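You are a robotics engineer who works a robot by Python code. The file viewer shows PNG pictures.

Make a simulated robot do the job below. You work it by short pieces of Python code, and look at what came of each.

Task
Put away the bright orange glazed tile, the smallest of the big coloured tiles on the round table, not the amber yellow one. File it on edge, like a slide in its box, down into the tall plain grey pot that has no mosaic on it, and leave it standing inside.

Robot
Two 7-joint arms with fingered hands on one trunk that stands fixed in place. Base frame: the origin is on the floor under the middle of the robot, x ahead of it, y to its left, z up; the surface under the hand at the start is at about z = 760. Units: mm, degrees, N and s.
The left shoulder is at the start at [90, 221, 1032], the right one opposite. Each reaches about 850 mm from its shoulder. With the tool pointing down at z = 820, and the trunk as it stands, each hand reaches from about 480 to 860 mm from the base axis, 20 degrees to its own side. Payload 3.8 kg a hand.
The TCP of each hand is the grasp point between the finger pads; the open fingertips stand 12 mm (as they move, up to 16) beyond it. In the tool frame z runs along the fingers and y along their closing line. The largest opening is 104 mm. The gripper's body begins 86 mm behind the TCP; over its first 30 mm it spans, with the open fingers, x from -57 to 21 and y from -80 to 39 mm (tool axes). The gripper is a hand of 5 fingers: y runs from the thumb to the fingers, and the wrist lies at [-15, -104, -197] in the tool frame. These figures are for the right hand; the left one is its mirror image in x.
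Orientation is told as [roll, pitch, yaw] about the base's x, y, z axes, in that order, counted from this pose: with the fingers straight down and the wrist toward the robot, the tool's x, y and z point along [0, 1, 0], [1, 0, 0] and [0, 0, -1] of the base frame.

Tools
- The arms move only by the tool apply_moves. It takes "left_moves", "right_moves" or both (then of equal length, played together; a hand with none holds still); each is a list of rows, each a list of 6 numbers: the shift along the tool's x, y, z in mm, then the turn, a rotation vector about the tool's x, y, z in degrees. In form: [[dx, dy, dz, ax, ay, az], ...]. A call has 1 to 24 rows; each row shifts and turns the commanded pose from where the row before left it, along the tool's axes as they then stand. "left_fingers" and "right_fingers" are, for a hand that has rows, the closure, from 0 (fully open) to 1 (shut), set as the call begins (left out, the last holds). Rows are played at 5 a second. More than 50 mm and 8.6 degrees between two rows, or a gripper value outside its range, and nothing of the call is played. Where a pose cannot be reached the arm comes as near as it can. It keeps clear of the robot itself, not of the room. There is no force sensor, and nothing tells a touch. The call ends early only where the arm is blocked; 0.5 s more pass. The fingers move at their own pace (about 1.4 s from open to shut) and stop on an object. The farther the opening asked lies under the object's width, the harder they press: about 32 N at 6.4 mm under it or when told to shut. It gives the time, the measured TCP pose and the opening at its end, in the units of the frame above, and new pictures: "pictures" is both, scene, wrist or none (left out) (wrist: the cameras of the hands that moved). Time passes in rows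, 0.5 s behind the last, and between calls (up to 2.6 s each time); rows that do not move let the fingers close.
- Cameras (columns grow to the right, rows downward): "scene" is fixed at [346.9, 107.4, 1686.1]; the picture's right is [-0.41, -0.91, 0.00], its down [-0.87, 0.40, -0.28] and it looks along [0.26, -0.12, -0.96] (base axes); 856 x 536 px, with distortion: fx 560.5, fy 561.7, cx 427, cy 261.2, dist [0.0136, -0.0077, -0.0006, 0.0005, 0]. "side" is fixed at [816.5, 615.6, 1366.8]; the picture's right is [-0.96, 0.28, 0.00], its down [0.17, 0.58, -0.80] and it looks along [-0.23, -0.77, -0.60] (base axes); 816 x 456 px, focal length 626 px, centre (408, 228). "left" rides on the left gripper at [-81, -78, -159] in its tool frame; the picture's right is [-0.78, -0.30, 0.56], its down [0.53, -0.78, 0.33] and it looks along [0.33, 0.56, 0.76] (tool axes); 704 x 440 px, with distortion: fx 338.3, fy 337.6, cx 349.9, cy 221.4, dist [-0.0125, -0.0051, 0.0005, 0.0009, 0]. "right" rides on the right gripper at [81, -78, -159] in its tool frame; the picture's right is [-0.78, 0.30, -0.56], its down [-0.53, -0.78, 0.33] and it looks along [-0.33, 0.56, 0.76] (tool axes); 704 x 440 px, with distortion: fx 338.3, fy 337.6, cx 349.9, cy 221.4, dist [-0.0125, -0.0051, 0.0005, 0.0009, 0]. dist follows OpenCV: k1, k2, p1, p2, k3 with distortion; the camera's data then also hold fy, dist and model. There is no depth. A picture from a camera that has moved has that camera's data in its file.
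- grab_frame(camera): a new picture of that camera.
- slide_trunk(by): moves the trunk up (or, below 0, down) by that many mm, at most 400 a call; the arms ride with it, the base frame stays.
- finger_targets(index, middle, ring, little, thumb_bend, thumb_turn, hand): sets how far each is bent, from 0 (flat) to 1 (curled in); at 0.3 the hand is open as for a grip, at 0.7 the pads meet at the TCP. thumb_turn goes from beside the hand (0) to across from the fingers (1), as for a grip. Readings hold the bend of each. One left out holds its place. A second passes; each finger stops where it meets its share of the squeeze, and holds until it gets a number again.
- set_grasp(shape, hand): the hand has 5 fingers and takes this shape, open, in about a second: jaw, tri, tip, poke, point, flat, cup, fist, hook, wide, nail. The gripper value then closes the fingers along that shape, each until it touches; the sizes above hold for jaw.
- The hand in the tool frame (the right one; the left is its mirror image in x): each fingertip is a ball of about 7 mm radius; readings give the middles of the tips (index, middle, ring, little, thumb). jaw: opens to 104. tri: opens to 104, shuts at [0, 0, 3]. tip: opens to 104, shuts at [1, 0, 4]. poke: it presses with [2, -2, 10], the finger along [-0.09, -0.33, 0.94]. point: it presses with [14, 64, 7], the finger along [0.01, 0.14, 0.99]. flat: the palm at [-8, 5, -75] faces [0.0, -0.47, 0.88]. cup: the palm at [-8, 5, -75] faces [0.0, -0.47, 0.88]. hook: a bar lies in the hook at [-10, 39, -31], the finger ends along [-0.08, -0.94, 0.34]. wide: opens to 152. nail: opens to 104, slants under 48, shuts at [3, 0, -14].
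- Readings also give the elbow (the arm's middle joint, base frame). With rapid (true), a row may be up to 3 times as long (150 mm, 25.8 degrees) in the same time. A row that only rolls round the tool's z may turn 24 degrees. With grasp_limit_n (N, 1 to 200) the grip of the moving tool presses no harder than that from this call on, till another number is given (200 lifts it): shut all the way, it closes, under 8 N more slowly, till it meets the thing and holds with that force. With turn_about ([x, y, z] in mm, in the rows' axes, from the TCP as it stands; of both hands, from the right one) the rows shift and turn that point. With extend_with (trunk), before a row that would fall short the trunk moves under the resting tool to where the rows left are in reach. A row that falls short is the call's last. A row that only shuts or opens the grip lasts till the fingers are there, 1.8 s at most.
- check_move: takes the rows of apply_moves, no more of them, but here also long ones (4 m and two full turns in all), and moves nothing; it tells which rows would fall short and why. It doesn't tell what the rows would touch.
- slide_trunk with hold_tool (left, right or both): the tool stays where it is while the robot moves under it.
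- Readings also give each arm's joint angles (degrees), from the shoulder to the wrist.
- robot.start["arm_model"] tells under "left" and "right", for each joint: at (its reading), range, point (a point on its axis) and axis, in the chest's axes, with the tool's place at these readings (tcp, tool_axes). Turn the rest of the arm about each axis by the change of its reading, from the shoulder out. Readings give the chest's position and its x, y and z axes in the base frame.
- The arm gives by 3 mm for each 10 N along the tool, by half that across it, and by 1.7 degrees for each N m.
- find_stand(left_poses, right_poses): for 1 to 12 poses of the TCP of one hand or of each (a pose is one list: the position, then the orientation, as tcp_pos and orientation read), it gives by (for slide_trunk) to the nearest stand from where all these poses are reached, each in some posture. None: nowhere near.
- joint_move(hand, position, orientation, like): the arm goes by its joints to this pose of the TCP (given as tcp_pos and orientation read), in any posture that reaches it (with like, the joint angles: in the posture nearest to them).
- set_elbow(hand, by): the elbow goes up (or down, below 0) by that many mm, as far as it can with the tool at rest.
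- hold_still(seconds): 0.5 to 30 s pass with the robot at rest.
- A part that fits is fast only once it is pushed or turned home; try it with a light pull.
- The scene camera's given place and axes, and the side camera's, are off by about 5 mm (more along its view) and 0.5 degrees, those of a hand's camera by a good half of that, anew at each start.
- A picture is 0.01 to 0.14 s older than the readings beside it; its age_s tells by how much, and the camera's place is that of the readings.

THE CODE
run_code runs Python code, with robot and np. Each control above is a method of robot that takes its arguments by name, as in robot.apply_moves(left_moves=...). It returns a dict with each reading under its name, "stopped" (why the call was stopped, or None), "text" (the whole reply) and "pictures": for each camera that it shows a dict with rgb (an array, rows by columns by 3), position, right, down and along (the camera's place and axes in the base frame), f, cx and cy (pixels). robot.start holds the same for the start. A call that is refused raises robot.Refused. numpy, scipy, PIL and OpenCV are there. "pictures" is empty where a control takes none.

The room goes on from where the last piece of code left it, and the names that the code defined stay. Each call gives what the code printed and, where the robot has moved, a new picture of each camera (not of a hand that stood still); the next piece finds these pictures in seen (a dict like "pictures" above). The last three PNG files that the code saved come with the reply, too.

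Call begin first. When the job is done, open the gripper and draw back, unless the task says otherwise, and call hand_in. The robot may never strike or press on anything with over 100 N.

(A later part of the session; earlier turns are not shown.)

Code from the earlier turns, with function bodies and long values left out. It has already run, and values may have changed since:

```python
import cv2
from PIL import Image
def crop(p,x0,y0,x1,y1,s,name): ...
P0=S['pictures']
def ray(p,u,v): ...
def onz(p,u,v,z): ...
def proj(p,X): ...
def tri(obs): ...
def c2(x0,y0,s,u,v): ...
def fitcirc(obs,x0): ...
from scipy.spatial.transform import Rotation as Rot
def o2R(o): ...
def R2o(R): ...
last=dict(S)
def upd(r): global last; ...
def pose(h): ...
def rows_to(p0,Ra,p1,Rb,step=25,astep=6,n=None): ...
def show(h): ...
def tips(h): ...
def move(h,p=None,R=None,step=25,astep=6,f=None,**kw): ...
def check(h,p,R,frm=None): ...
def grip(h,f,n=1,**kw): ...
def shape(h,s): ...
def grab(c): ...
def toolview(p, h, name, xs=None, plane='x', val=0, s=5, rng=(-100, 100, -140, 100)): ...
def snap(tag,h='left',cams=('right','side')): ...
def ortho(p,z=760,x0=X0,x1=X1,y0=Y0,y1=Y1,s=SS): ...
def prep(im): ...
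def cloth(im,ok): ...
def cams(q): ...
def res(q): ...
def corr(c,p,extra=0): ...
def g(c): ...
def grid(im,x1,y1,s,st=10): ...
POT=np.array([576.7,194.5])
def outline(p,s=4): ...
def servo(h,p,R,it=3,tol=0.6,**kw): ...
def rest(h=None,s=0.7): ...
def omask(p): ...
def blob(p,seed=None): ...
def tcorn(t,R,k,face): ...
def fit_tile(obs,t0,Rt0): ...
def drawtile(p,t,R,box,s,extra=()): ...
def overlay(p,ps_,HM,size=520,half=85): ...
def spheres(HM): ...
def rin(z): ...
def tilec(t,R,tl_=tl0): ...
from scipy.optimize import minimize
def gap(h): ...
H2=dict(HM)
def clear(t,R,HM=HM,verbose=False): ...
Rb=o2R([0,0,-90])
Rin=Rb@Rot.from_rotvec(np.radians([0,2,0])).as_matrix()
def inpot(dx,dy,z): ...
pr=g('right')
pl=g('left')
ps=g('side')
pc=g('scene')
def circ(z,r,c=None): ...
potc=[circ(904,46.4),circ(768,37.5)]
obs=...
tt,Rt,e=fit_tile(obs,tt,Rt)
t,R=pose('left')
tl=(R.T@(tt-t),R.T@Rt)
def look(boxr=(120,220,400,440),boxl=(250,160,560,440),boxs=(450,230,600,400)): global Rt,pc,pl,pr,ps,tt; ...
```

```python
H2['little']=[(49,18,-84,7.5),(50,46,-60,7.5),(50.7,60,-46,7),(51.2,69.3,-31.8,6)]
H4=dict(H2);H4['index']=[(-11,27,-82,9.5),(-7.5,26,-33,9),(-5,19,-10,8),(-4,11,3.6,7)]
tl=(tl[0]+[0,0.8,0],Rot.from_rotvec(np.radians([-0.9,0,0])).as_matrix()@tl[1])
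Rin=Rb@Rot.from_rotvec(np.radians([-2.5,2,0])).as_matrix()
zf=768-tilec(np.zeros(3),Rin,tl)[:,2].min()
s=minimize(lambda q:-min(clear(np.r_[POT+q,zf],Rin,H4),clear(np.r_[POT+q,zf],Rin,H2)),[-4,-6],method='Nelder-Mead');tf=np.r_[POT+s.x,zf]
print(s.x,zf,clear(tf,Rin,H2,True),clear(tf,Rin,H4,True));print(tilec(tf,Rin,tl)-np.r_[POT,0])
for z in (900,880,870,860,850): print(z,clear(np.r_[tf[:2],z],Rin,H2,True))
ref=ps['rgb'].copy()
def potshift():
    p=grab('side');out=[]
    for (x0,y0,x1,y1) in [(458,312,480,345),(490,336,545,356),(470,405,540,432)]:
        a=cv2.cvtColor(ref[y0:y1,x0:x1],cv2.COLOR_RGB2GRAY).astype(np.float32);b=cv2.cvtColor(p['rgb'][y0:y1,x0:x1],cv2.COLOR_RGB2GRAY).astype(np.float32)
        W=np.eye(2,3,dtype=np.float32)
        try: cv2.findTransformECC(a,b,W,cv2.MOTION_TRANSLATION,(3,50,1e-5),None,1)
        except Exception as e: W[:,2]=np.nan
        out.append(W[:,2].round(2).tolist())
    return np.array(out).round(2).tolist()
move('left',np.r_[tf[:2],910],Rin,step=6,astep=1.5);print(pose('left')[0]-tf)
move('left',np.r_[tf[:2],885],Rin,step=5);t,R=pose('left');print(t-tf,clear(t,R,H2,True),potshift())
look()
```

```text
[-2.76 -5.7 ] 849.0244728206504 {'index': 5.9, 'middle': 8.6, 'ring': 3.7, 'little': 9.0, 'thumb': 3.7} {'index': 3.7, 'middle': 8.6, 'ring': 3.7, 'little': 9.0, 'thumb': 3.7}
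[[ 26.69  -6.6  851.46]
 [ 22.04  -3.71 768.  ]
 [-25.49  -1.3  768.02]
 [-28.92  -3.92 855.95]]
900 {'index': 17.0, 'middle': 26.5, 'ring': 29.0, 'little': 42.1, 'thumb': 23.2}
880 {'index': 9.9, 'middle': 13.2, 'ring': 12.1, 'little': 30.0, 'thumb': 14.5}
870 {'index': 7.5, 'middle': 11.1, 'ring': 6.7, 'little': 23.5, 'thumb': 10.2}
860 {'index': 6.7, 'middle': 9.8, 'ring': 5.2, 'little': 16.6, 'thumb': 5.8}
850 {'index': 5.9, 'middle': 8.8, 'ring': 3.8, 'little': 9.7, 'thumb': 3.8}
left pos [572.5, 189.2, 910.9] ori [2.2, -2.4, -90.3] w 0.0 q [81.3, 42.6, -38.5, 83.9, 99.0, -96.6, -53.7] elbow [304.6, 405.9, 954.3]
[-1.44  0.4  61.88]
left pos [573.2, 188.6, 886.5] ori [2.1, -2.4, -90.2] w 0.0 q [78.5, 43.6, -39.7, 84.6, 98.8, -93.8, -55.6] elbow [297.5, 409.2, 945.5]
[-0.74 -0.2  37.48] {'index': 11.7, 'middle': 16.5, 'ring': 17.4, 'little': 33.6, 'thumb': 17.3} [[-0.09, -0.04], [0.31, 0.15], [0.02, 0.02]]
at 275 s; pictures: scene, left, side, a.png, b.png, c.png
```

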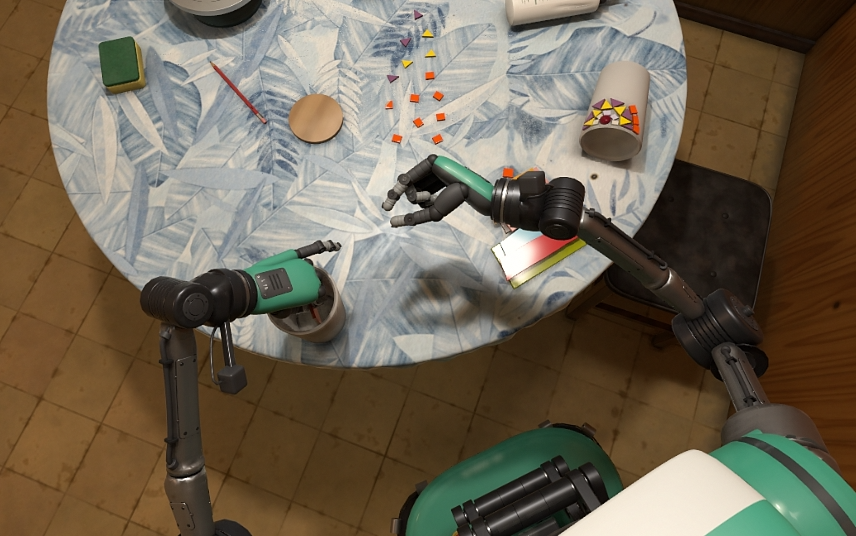

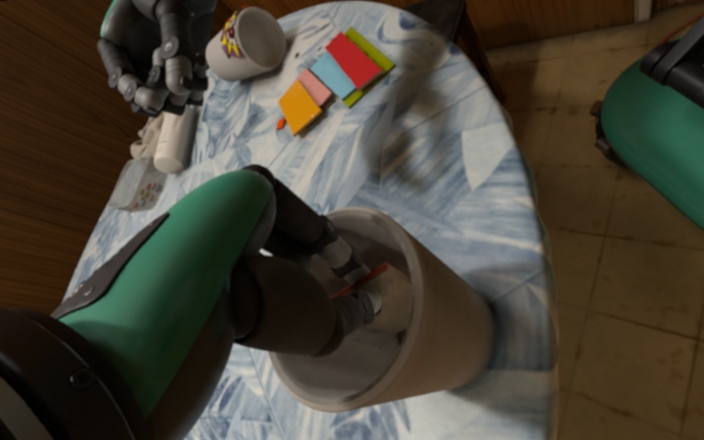

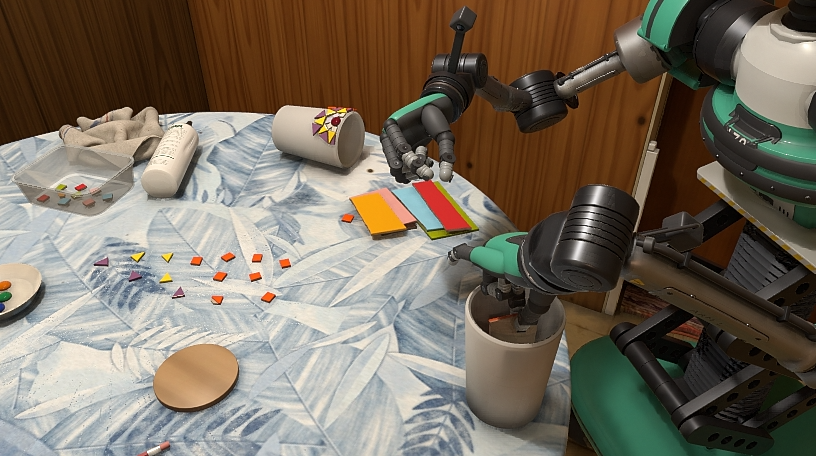

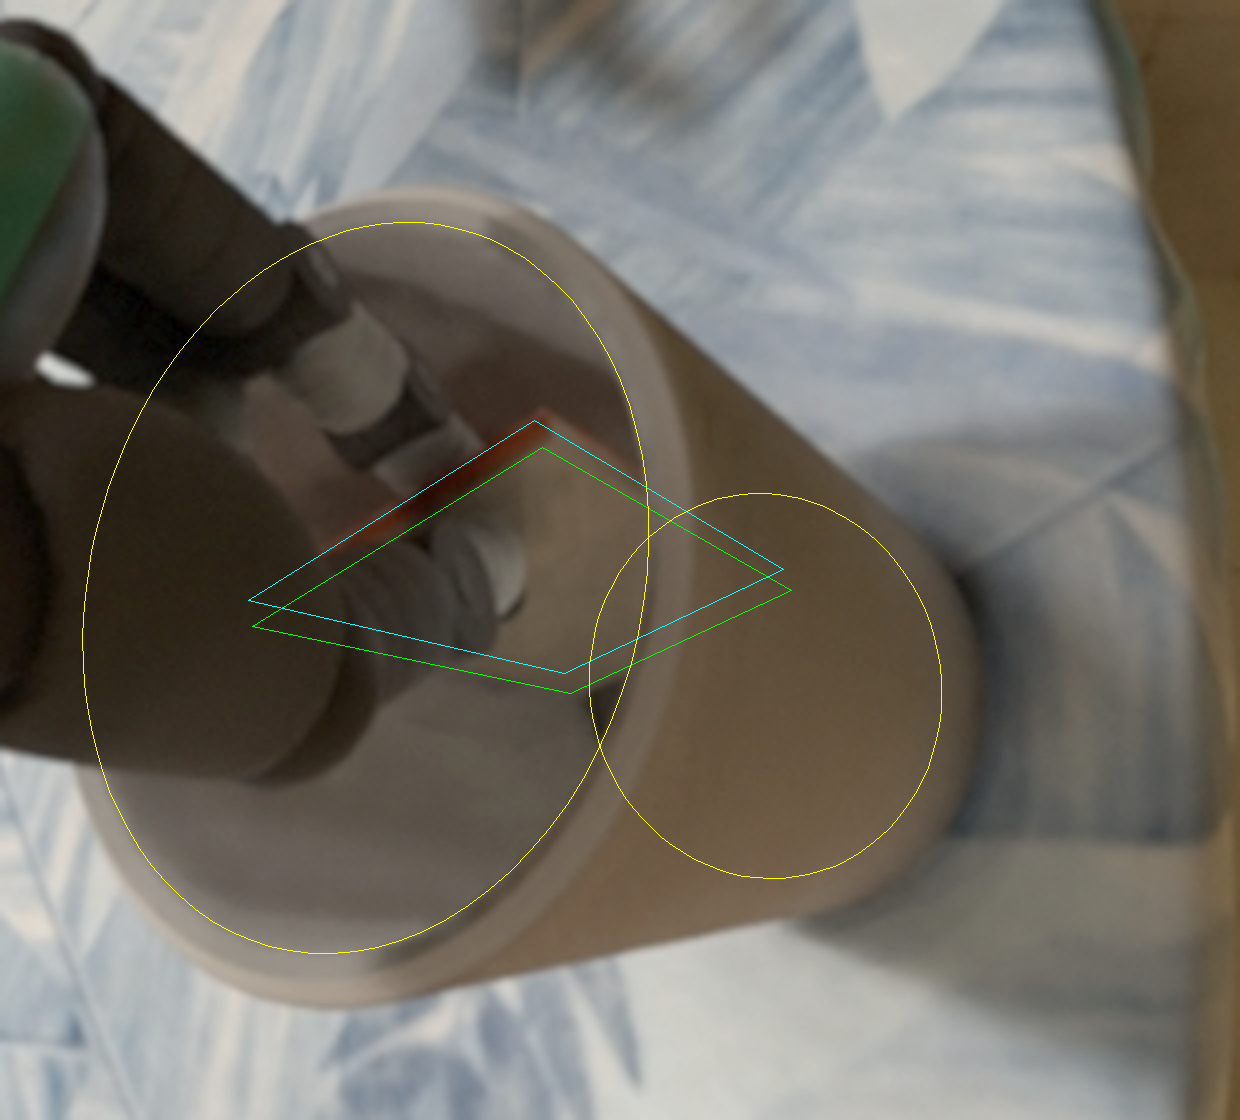

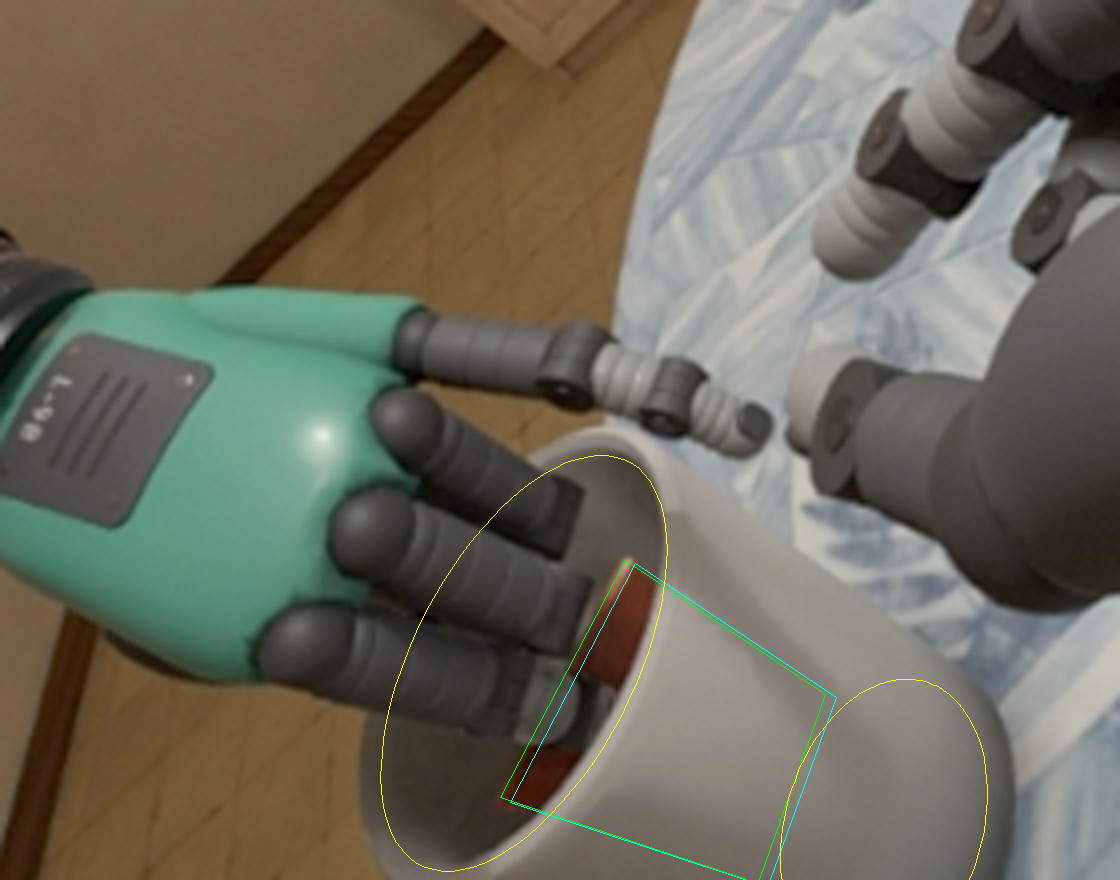

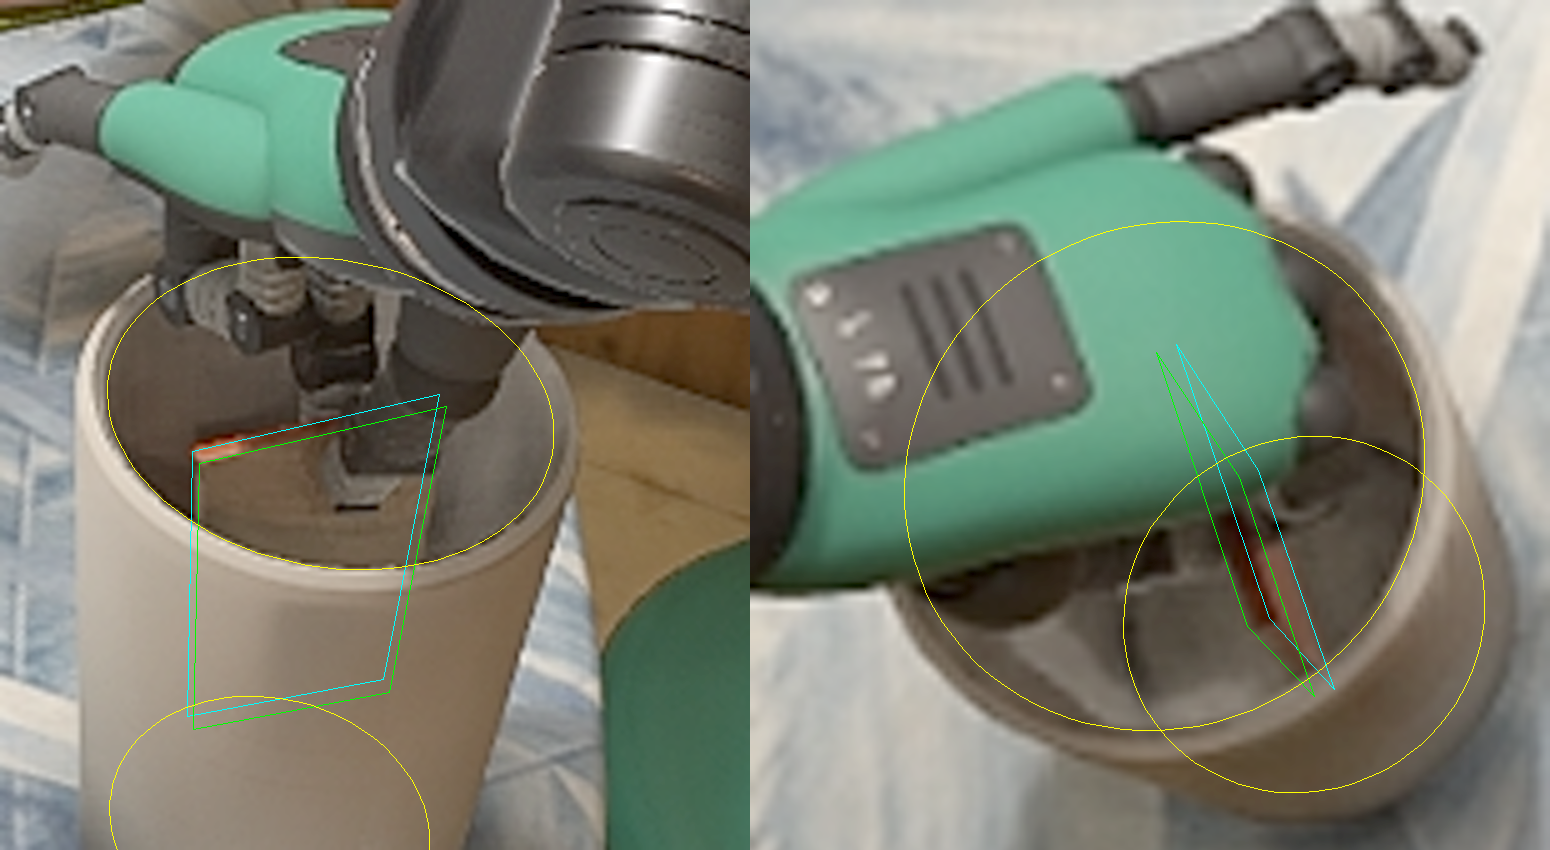

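```python
for z in (872,863,855):
    move('left',np.r_[tf[:2]+[0.4,0.2],z],Rin,step=3);t,R=pose('left');print(t-tf,clear(t,R,H2,True),potshift())
tips('left');look(boxl=(220,160,530,440))
```

```text
left pos [573.6, 189.8, 873.1] ori [2.1, -2.4, -90.2] w 0.0 q [76.9, 43.8, -39.8, 84.7, 98.3, -92.7, -56.7] elbow [296.3, 407.9, 943.6]
[-0.34  1.   24.08] {'index': 8.4, 'middle': 12.3, 'ring': 8.7, 'little': 24.9, 'thumb': 10.7} [[-0.12, 0.0], [0.33, 0.17], [0.0, 0.0]]
left pos [572.4, 190.1, 864.2] ori [2.1, -2.3, -90.1] w 0.0 q [75.8, 44.0, -39.9, 85.0, 97.9, -91.9, -57.2] elbow [296.8, 408.2, 939.3]
[-1.54  1.3  15.18] {'index': 7.5, 'middle': 11.9, 'ring': 7.8, 'little': 18.0, 'thumb': 6.1} [[-0.21, 0.03], [0.3, 0.14], [-0.0, 0.01]]
left pos [573.7, 189.1, 854.7] ori [2.1, -2.4, -90.2] w 0.0 q [74.8, 44.2, -39.9, 85.1, 97.7, -91.2, -57.8] elbow [292.0, 411.9, 931.7]
[-0.24  0.3   5.68] {'index': 6.4, 'middle': 9.5, 'ring': 4.8, 'little': 12.7, 'thumb': 4.3} [[-0.26, -0.02], [0.49, 0.25], [-0.0, 0.0]]
left fingers bend [0.69, 1.0, 1.0, 0.12, 0.69, 1.0] tips [[-3.3, 6.4, 4.1], [8.5, -2.0, -58.1], [25.1, -3.0, -65.8], [51.2, 69.3, -31.8], [-2.0, -8.0, 3.3]] w 0.0
at 278 s; pictures: scene, left, side, a.png, b.png, c.png
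```

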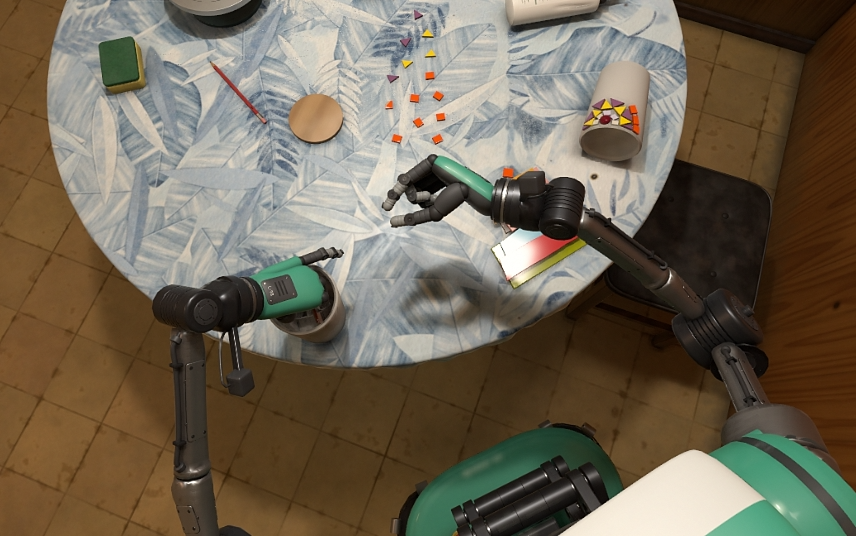

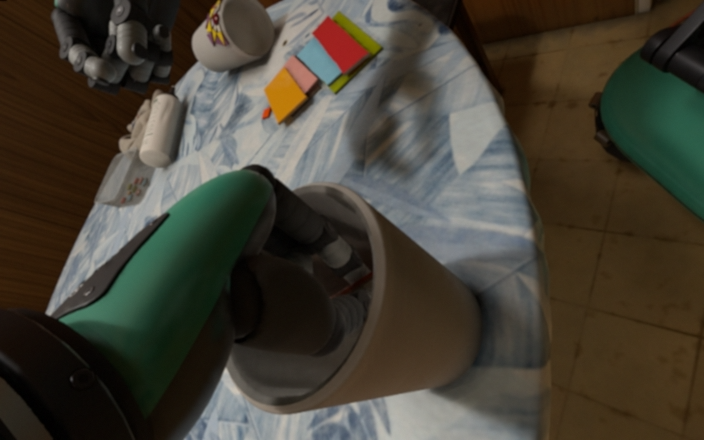

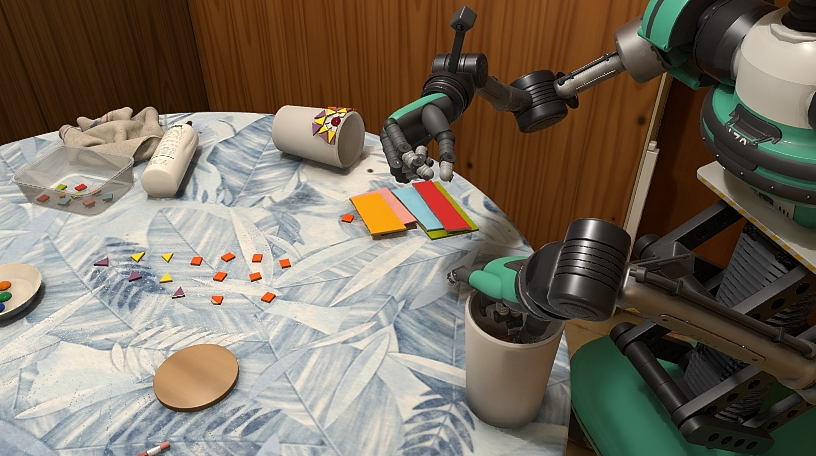

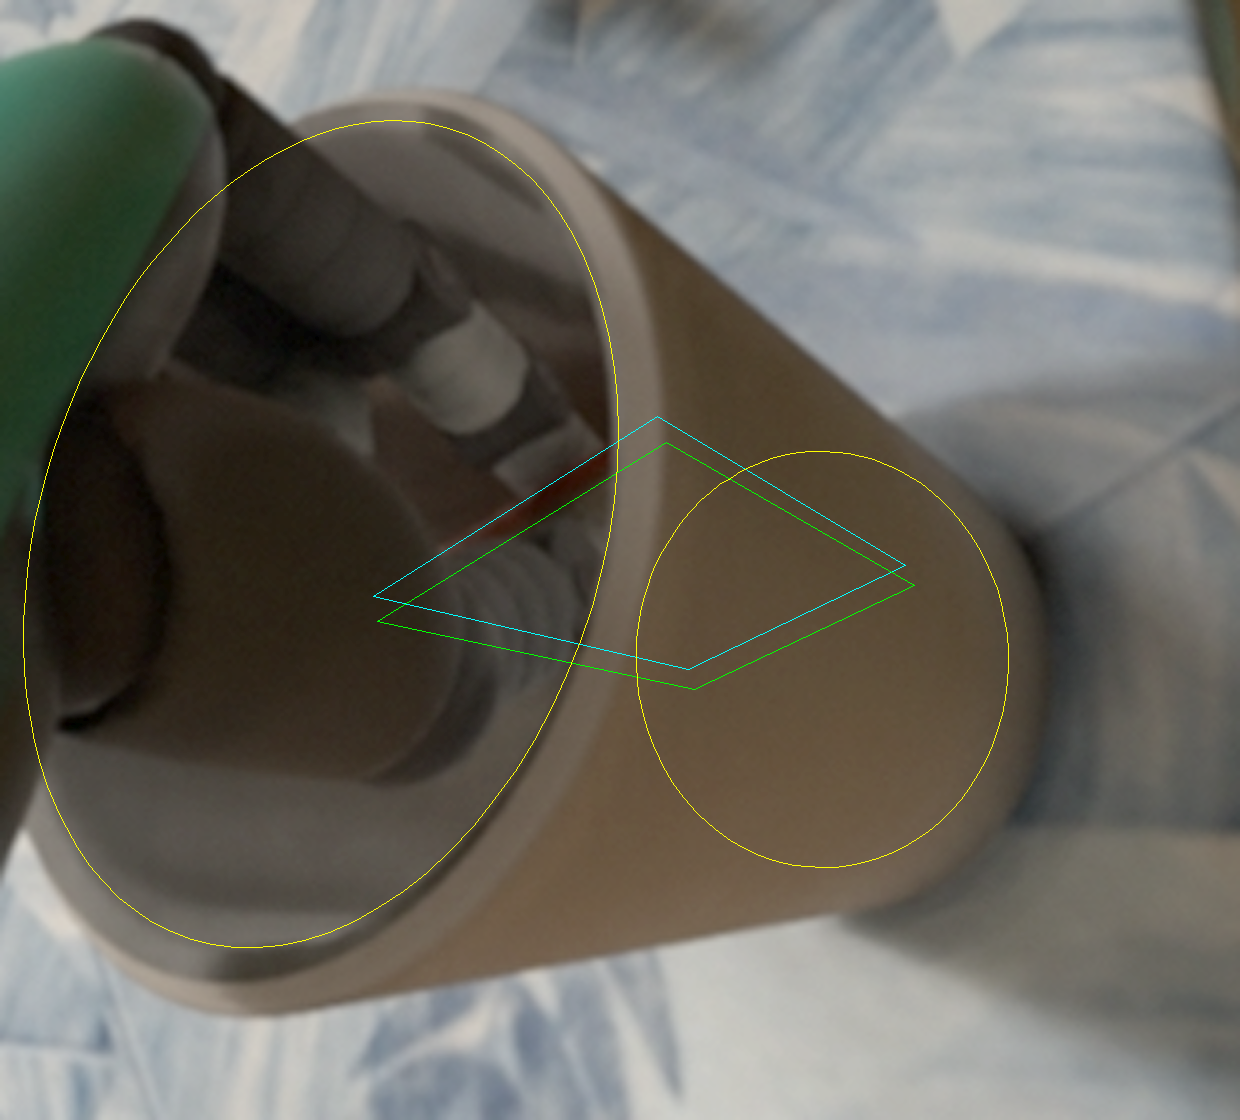

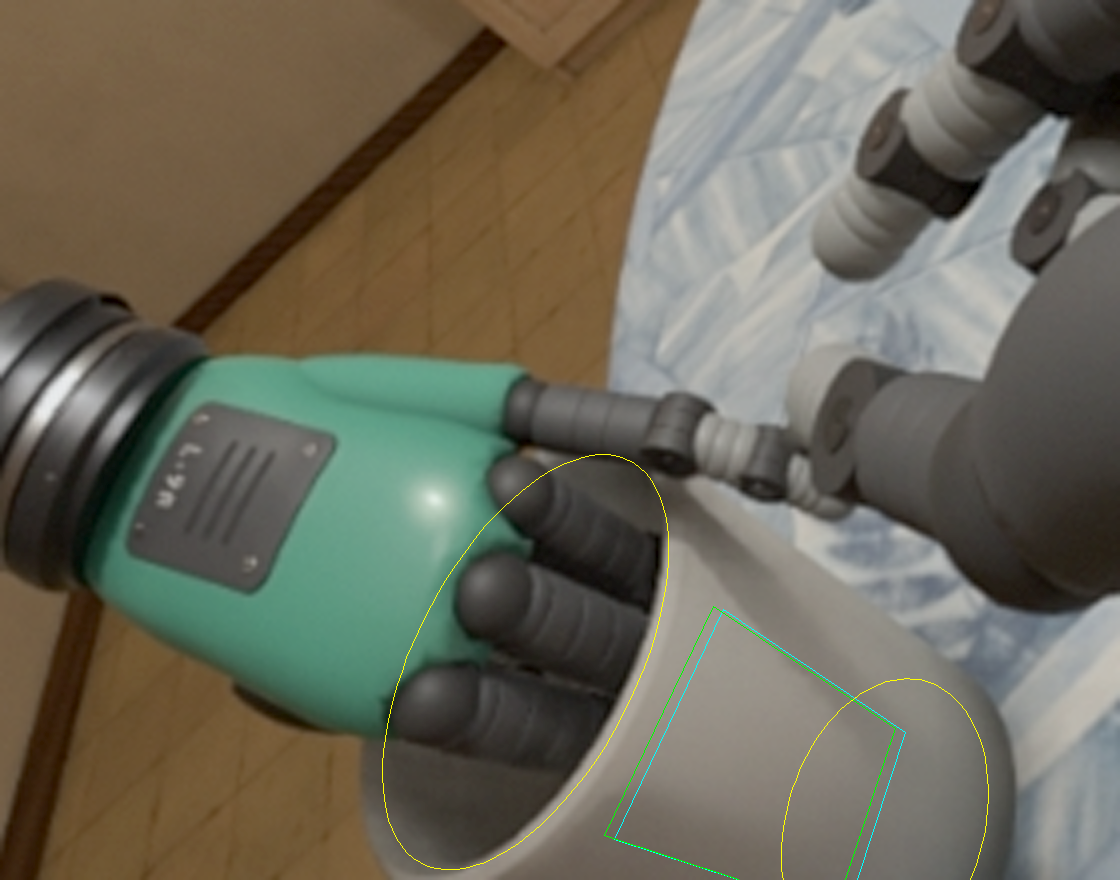

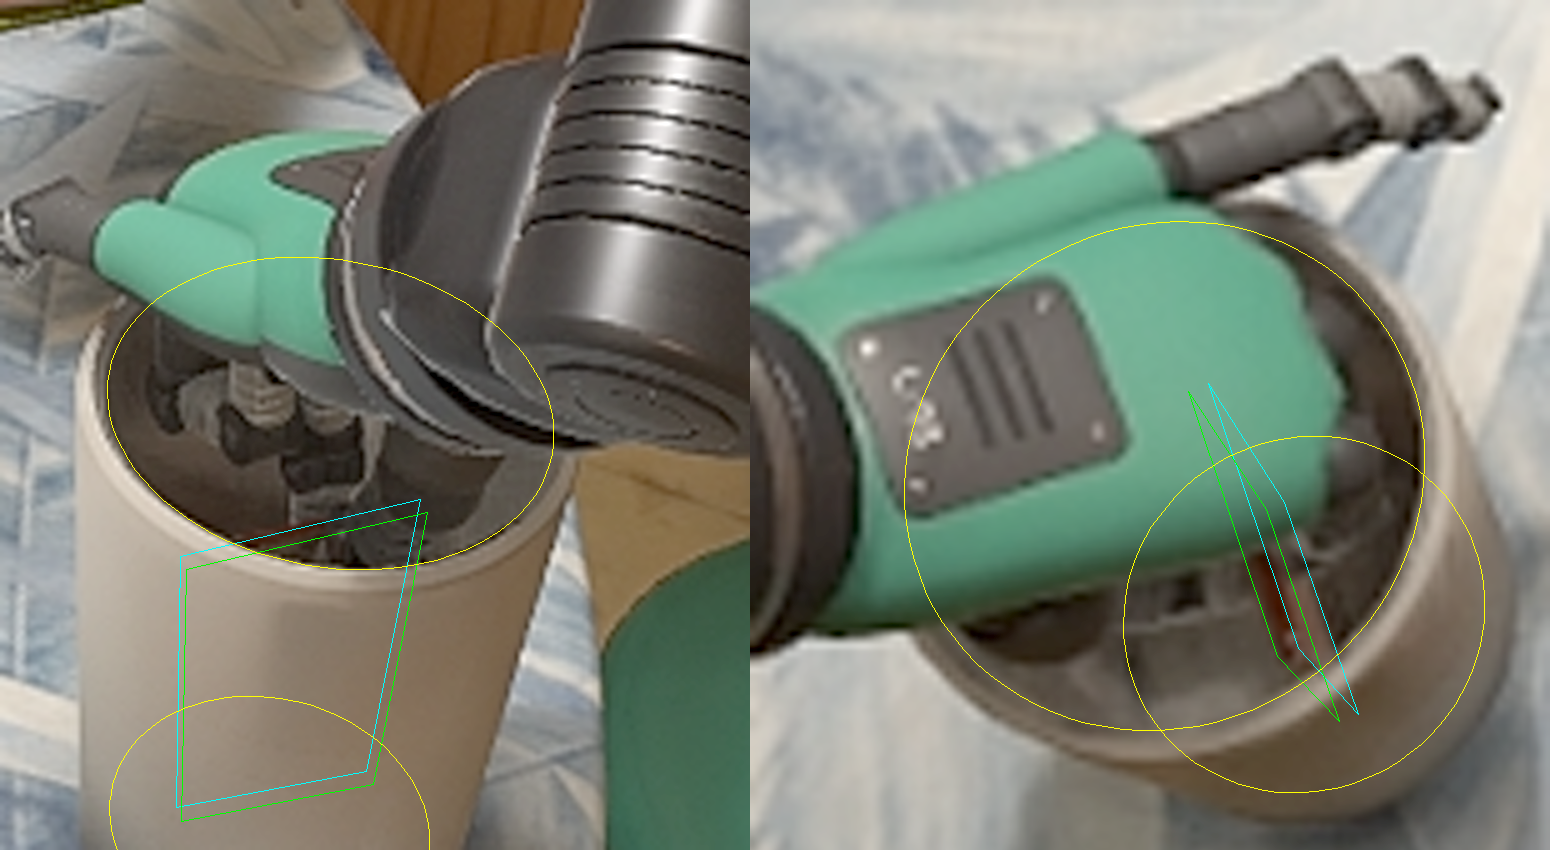

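```python
ims=[drawtile(pl,None,None,(310,240,390,320),5)]
for z in (852,850,848,846.5):
    move('left',np.r_[tf[:2]+[0.4,0.2],z],Rin,step=2);t,R=pose('left');print('cmd',z,t-tf,clear(t,R,H2,True),potshift(),last['left_fingertips'][0],last['left_fingertips'][4])
    ims.append(drawtile(g('left'),None,None,(310,240,390,320),5))
    if t[2]-z>2.2: break
Image.fromarray(np.hstack(ims)).save('a.png')
```

```text
left pos [573.7, 189.3, 851.8] ori [2.1, -2.4, -90.2] w 0.0 q [74.4, 44.2, -39.9, 85.2, 97.5, -90.9, -58.0] elbow [292.8, 411.0, 935.1]
cmd 852 [-0.24  0.5   2.78] {'index': 6.3, 'middle': 9.4, 'ring': 4.8, 'little': 10.7, 'thumb': 3.7} [[-0.26, -0.05], [0.49, 0.28], [-0.01, 0.01]] [-3.3, 6.4, 4.1] [-2.0, -8.0, 3.3]
left pos [573.5, 187.7, 850.1] ori [2.1, -2.4, -90.2] w 0.0 q [74.3, 44.2, -40.0, 85.1, 97.4, -90.8, -58.2] elbow [291.9, 410.5, 932.1]
cmd 850 [-0.44 -1.1   1.08] {'index': 4.6, 'middle': 7.8, 'ring': 3.4, 'little': 10.1, 'thumb': 4.7} [[-0.3, -0.03], [0.57, 0.28], [0.0, 0.01]] [-3.3, 6.4, 4.1] [-2.0, -8.0, 3.3]
left pos [573.5, 189.7, 849.7] ori [2.1, -2.4, -90.2] w 0.0 q [74.1, 44.3, -39.9, 85.2, 97.5, -90.7, -58.3] elbow [286.6, 409.7, 933.6]
cmd 848 [-0.44  0.9   0.68] {'index': 6.4, 'middle': 9.7, 'ring': 4.7, 'little': 8.8, 'thumb': 2.9} [[-0.32, -0.07], [0.64, 0.33], [-0.0, 0.01]] [-3.3, 6.4, 4.1] [-2.0, -8.0, 3.3]
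left pos [573.7, 189.6, 849.2] ori [2.1, -2.4, -90.2] w 0.0 q [74.1, 44.2, -39.9, 85.1, 97.4, -90.6, -58.4] elbow [288.0, 410.3, 930.4]
cmd 846.5 [-0.24  0.8   0.18] {'index': 6.4, 'middle': 9.4, 'ring': 4.4, 'little': 8.6, 'thumb': 3.0} [[-0.3, -0.09], [0.62, 0.34], [0.0, 0.01]] [-3.3, 6.4, 4.1] [-2.0, -8.0, 3.3]
at 281 s; pictures: scene, left, side, a.png
```

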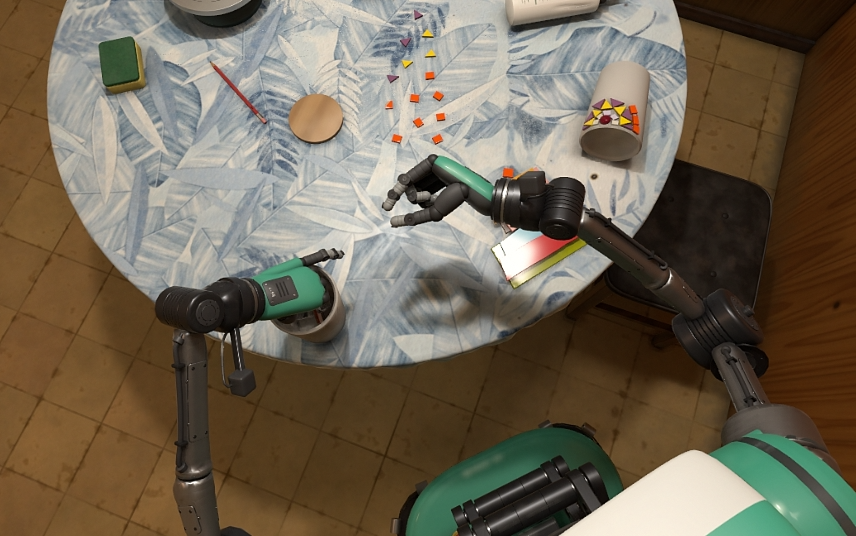

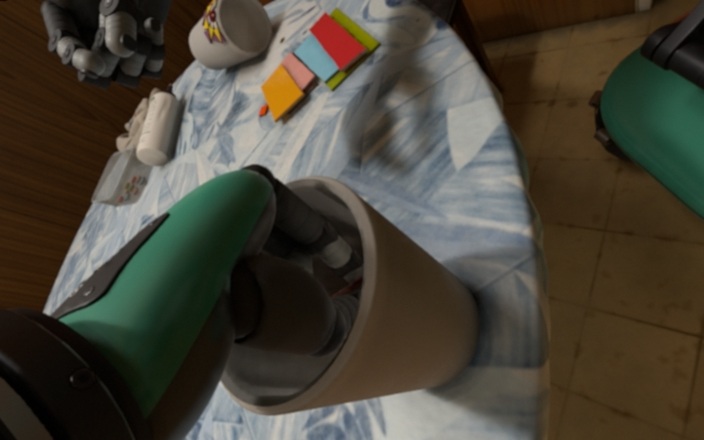

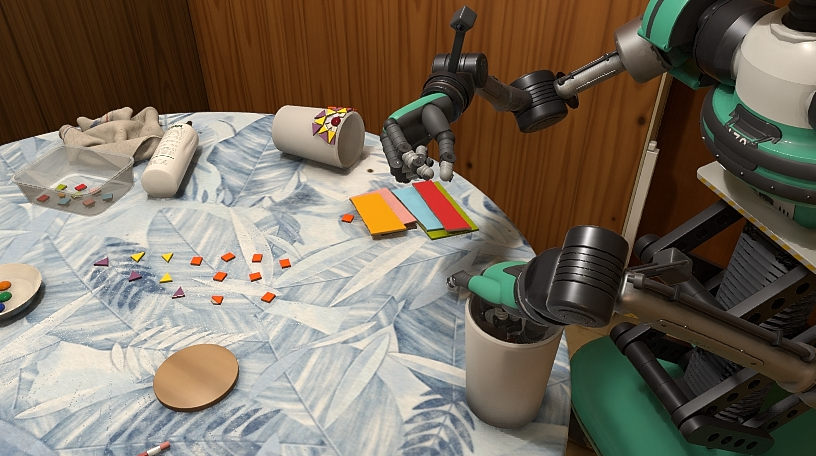

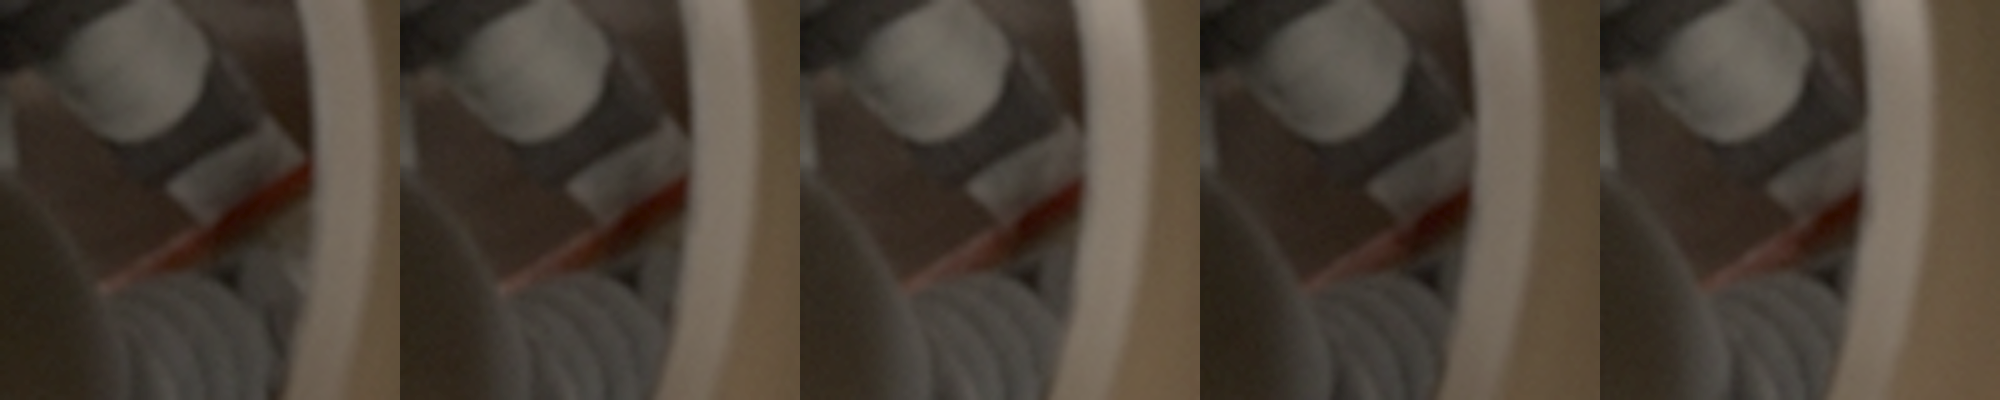

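```python
move('left',np.r_[tf[:2]+[0.4,0.2],848.5],Rin,step=2)
upd(robot.finger_targets(index=0.68,hand='left'));tips('left');rest('left',1.5);tips('left');print(gap('left'),potshift())
ims=[drawtile(g('left'),None,None,(290,210,400,340),5),drawtile(g('scene'),None,None,(275,275,340,340),10)]
Image.fromarray(np.hstack(ims)).save('a.png')
```

```text
left pos [573.8, 189.6, 849.4] ori [2.1, -2.4, -90.2] w 0.0 q [74.1, 44.2, -39.9, 85.1, 97.4, -90.7, -58.3] elbow [290.5, 413.2, 933.0]
left fingers bend [0.67, 1.0, 1.0, 0.12, 0.69, 1.0] tips [[-4.7, 7.3, 5.9], [8.5, -2.0, -58.1], [25.1, -3.0, -65.8], [51.2, 69.3, -31.8], [-2.1, -10.7, 3.3]] w 2.7
left pos [571.1, 188.5, 849.3] ori [2.1, -2.4, -90.2] w 3.7 q [74.0, 44.2, -39.9, 85.3, 97.4, -90.6, -58.2] elbow [289.6, 412.1, 932.5]
left fingers bend [0.66, 1.0, 1.0, 0.12, 0.69, 1.0] tips [[-4.1, 8.6, 5.1], [8.5, -2.0, -58.1], [25.1, -3.0, -65.8], [51.2, 69.3, -31.8], [-1.6, -9.2, 3.3]] w 3.7
18.1 [[-0.29, -0.04], [0.7, 0.31], [0.01, 0.01]]
at 285 s; pictures: scene, left, side, a.png
```

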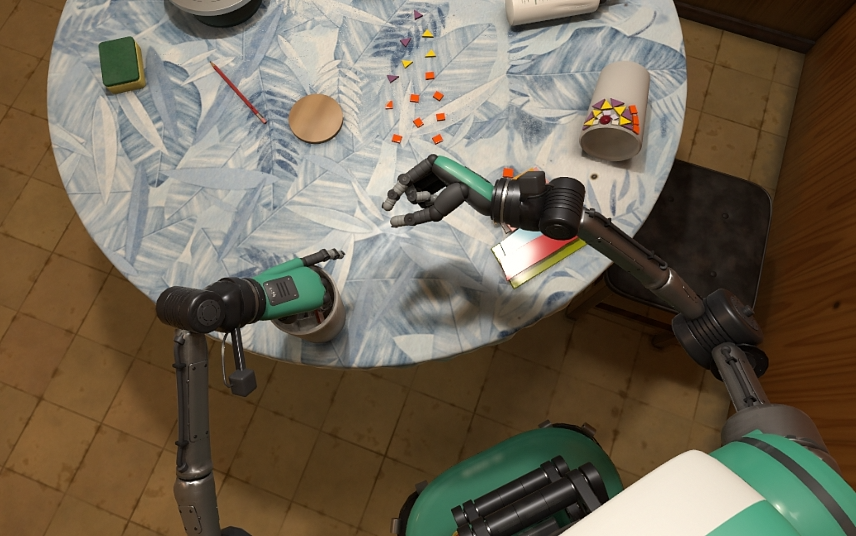

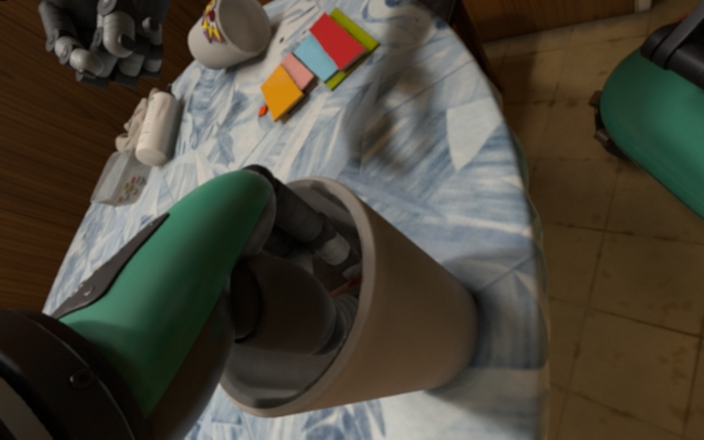

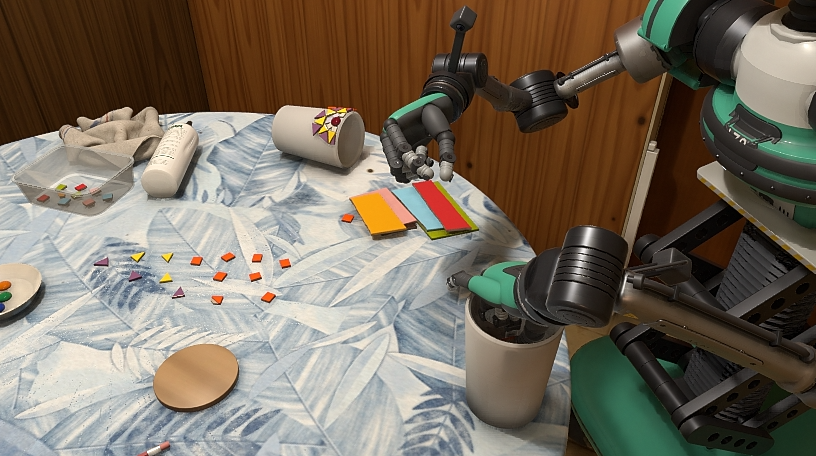

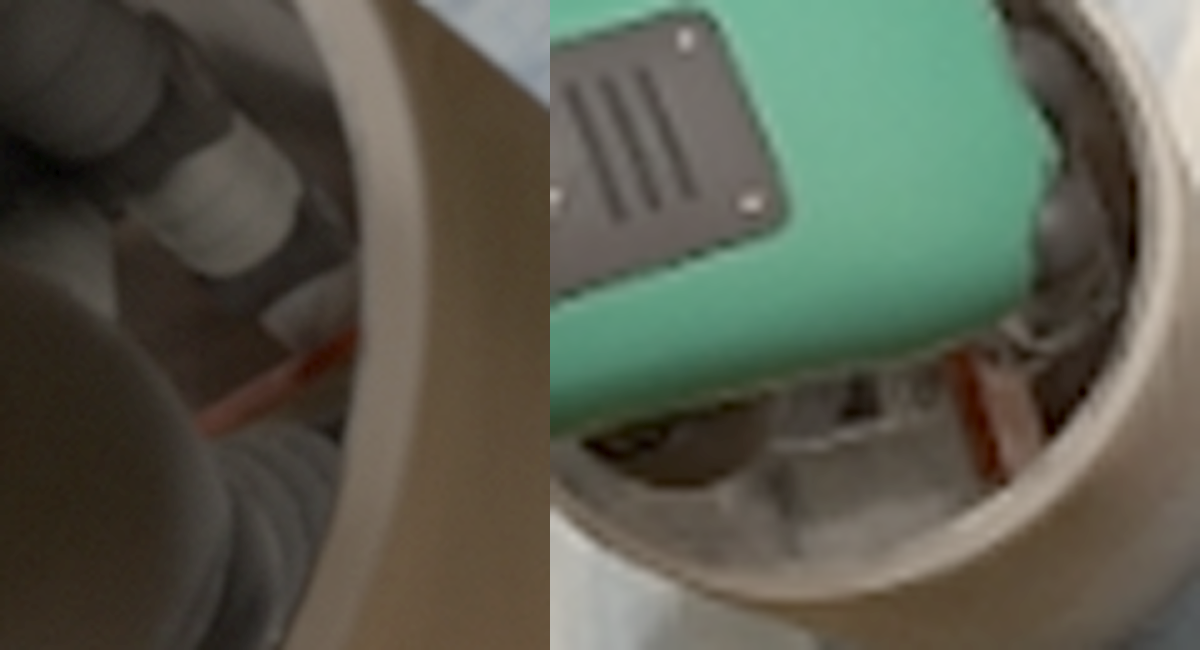

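```python
move('left',np.r_[tf[:2]+[2.2,0.0],849.3],Rin,step=2)
upd(robot.finger_targets(index=0.645,hand='left'));tips('left');rest('left',1.5);tips('left');print(gap('left'),potshift())
ims=[drawtile(g('left'),None,None,(290,210,400,340),5),drawtile(g('scene'),None,None,(275,275,340,340),10)]
Image.fromarray(np.hstack(ims)).save('a.png')
```

```text
left pos [574.5, 187.1, 849.6] ori [2.1, -2.4, -90.2] w 3.7 q [74.2, 44.0, -40.0, 85.0, 97.3, -90.7, -58.3] elbow [289.5, 409.6, 934.0]
left fingers bend [0.62, 1.0, 1.0, 0.12, 0.69, 1.0] tips [[-6.3, 16.3, 5.2], [8.5, -2.0, -58.1], [25.1, -3.0, -65.8], [51.2, 69.3, -31.8], [-3.6, -8.5, 2.6]] w 10.5
left pos [574.9, 188.3, 850.4] ori [2.2, -2.4, -90.2] w 9.9 q [74.3, 43.9, -40.0, 84.7, 97.3, -90.8, -58.4] elbow [294.1, 409.9, 934.4]
left fingers bend [0.63, 1.0, 1.0, 0.12, 0.69, 1.0] tips [[-6.3, 16.3, 5.2], [8.5, -2.0, -58.1], [25.1, -3.0, -65.8], [51.2, 69.3, -31.8], [-3.6, -8.5, 2.6]] w 9.9
25.1 [[-0.25, -1.34], [0.19, -2.61], [-0.68, -2.12]]
at 288 s; pictures: scene, left, side, a.png
```

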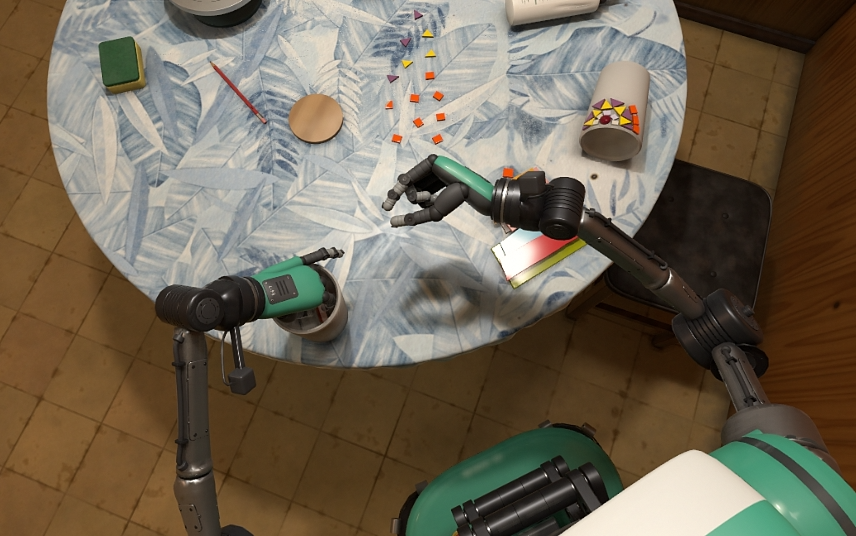

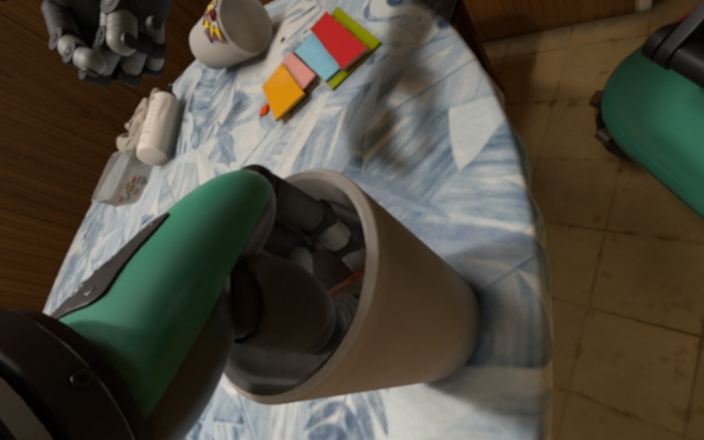

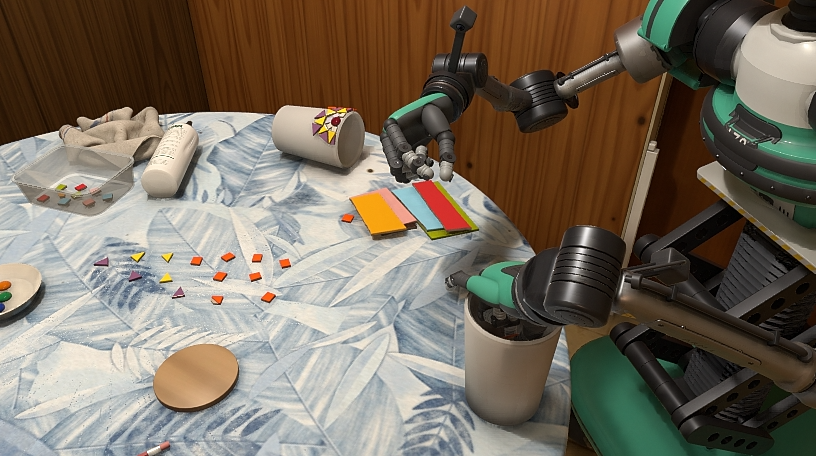

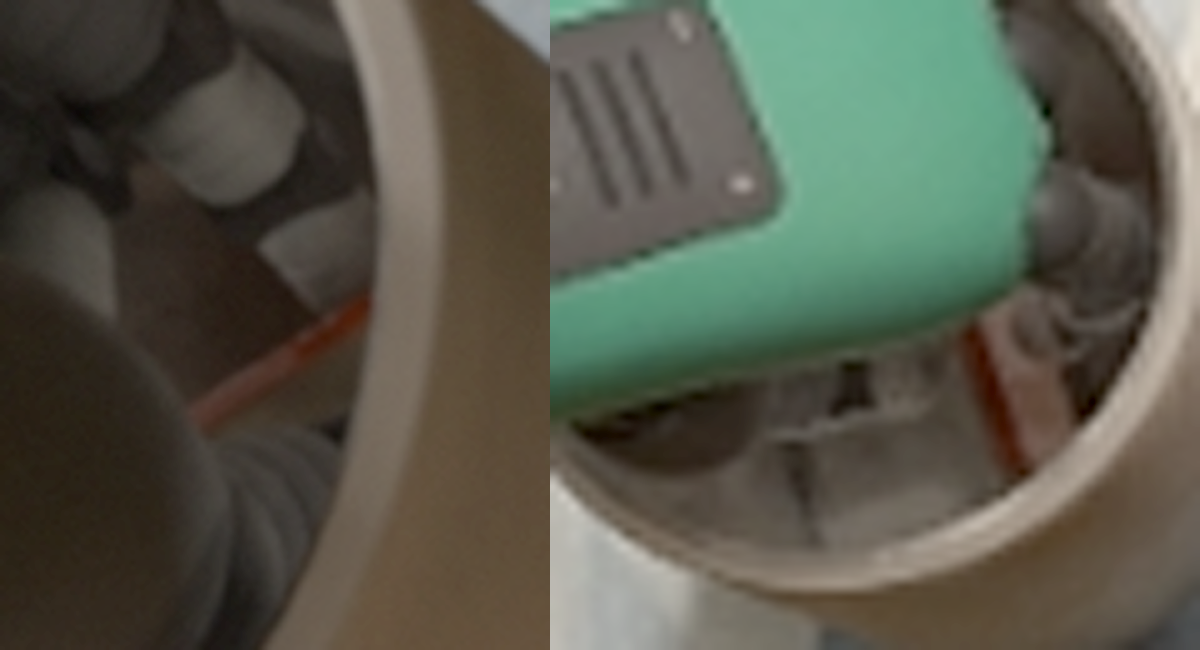

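```python
pl=g('left');pr=g('right');ps=g('side');pc=g('scene')
Image.fromarray(drawtile(pl,None,None,(200,150,500,420),4,potc+[circ(904,52)])).save('a.png')
Image.fromarray(drawtile(pr,None,None,(190,290,400,440),5,potc+[circ(904,52)])).save('b.png')
a=drawtile(ps,None,None,(450,280,590,440),5,[circ(904,52),circ(760,43)]);b=drawtile(corr('side',P0['side']),None,None,(450,280,590,440),5,[circ(904,52),circ(760,43)]);c=drawtile(pc,None,None,(255,250,355,350),8,[circ(904,52),circ(904,46.4)])
Image.fromarray(np.hstack([b,a,c])).save('c.png')
```

```text
at 288 s; pictures: a.png, b.png
```

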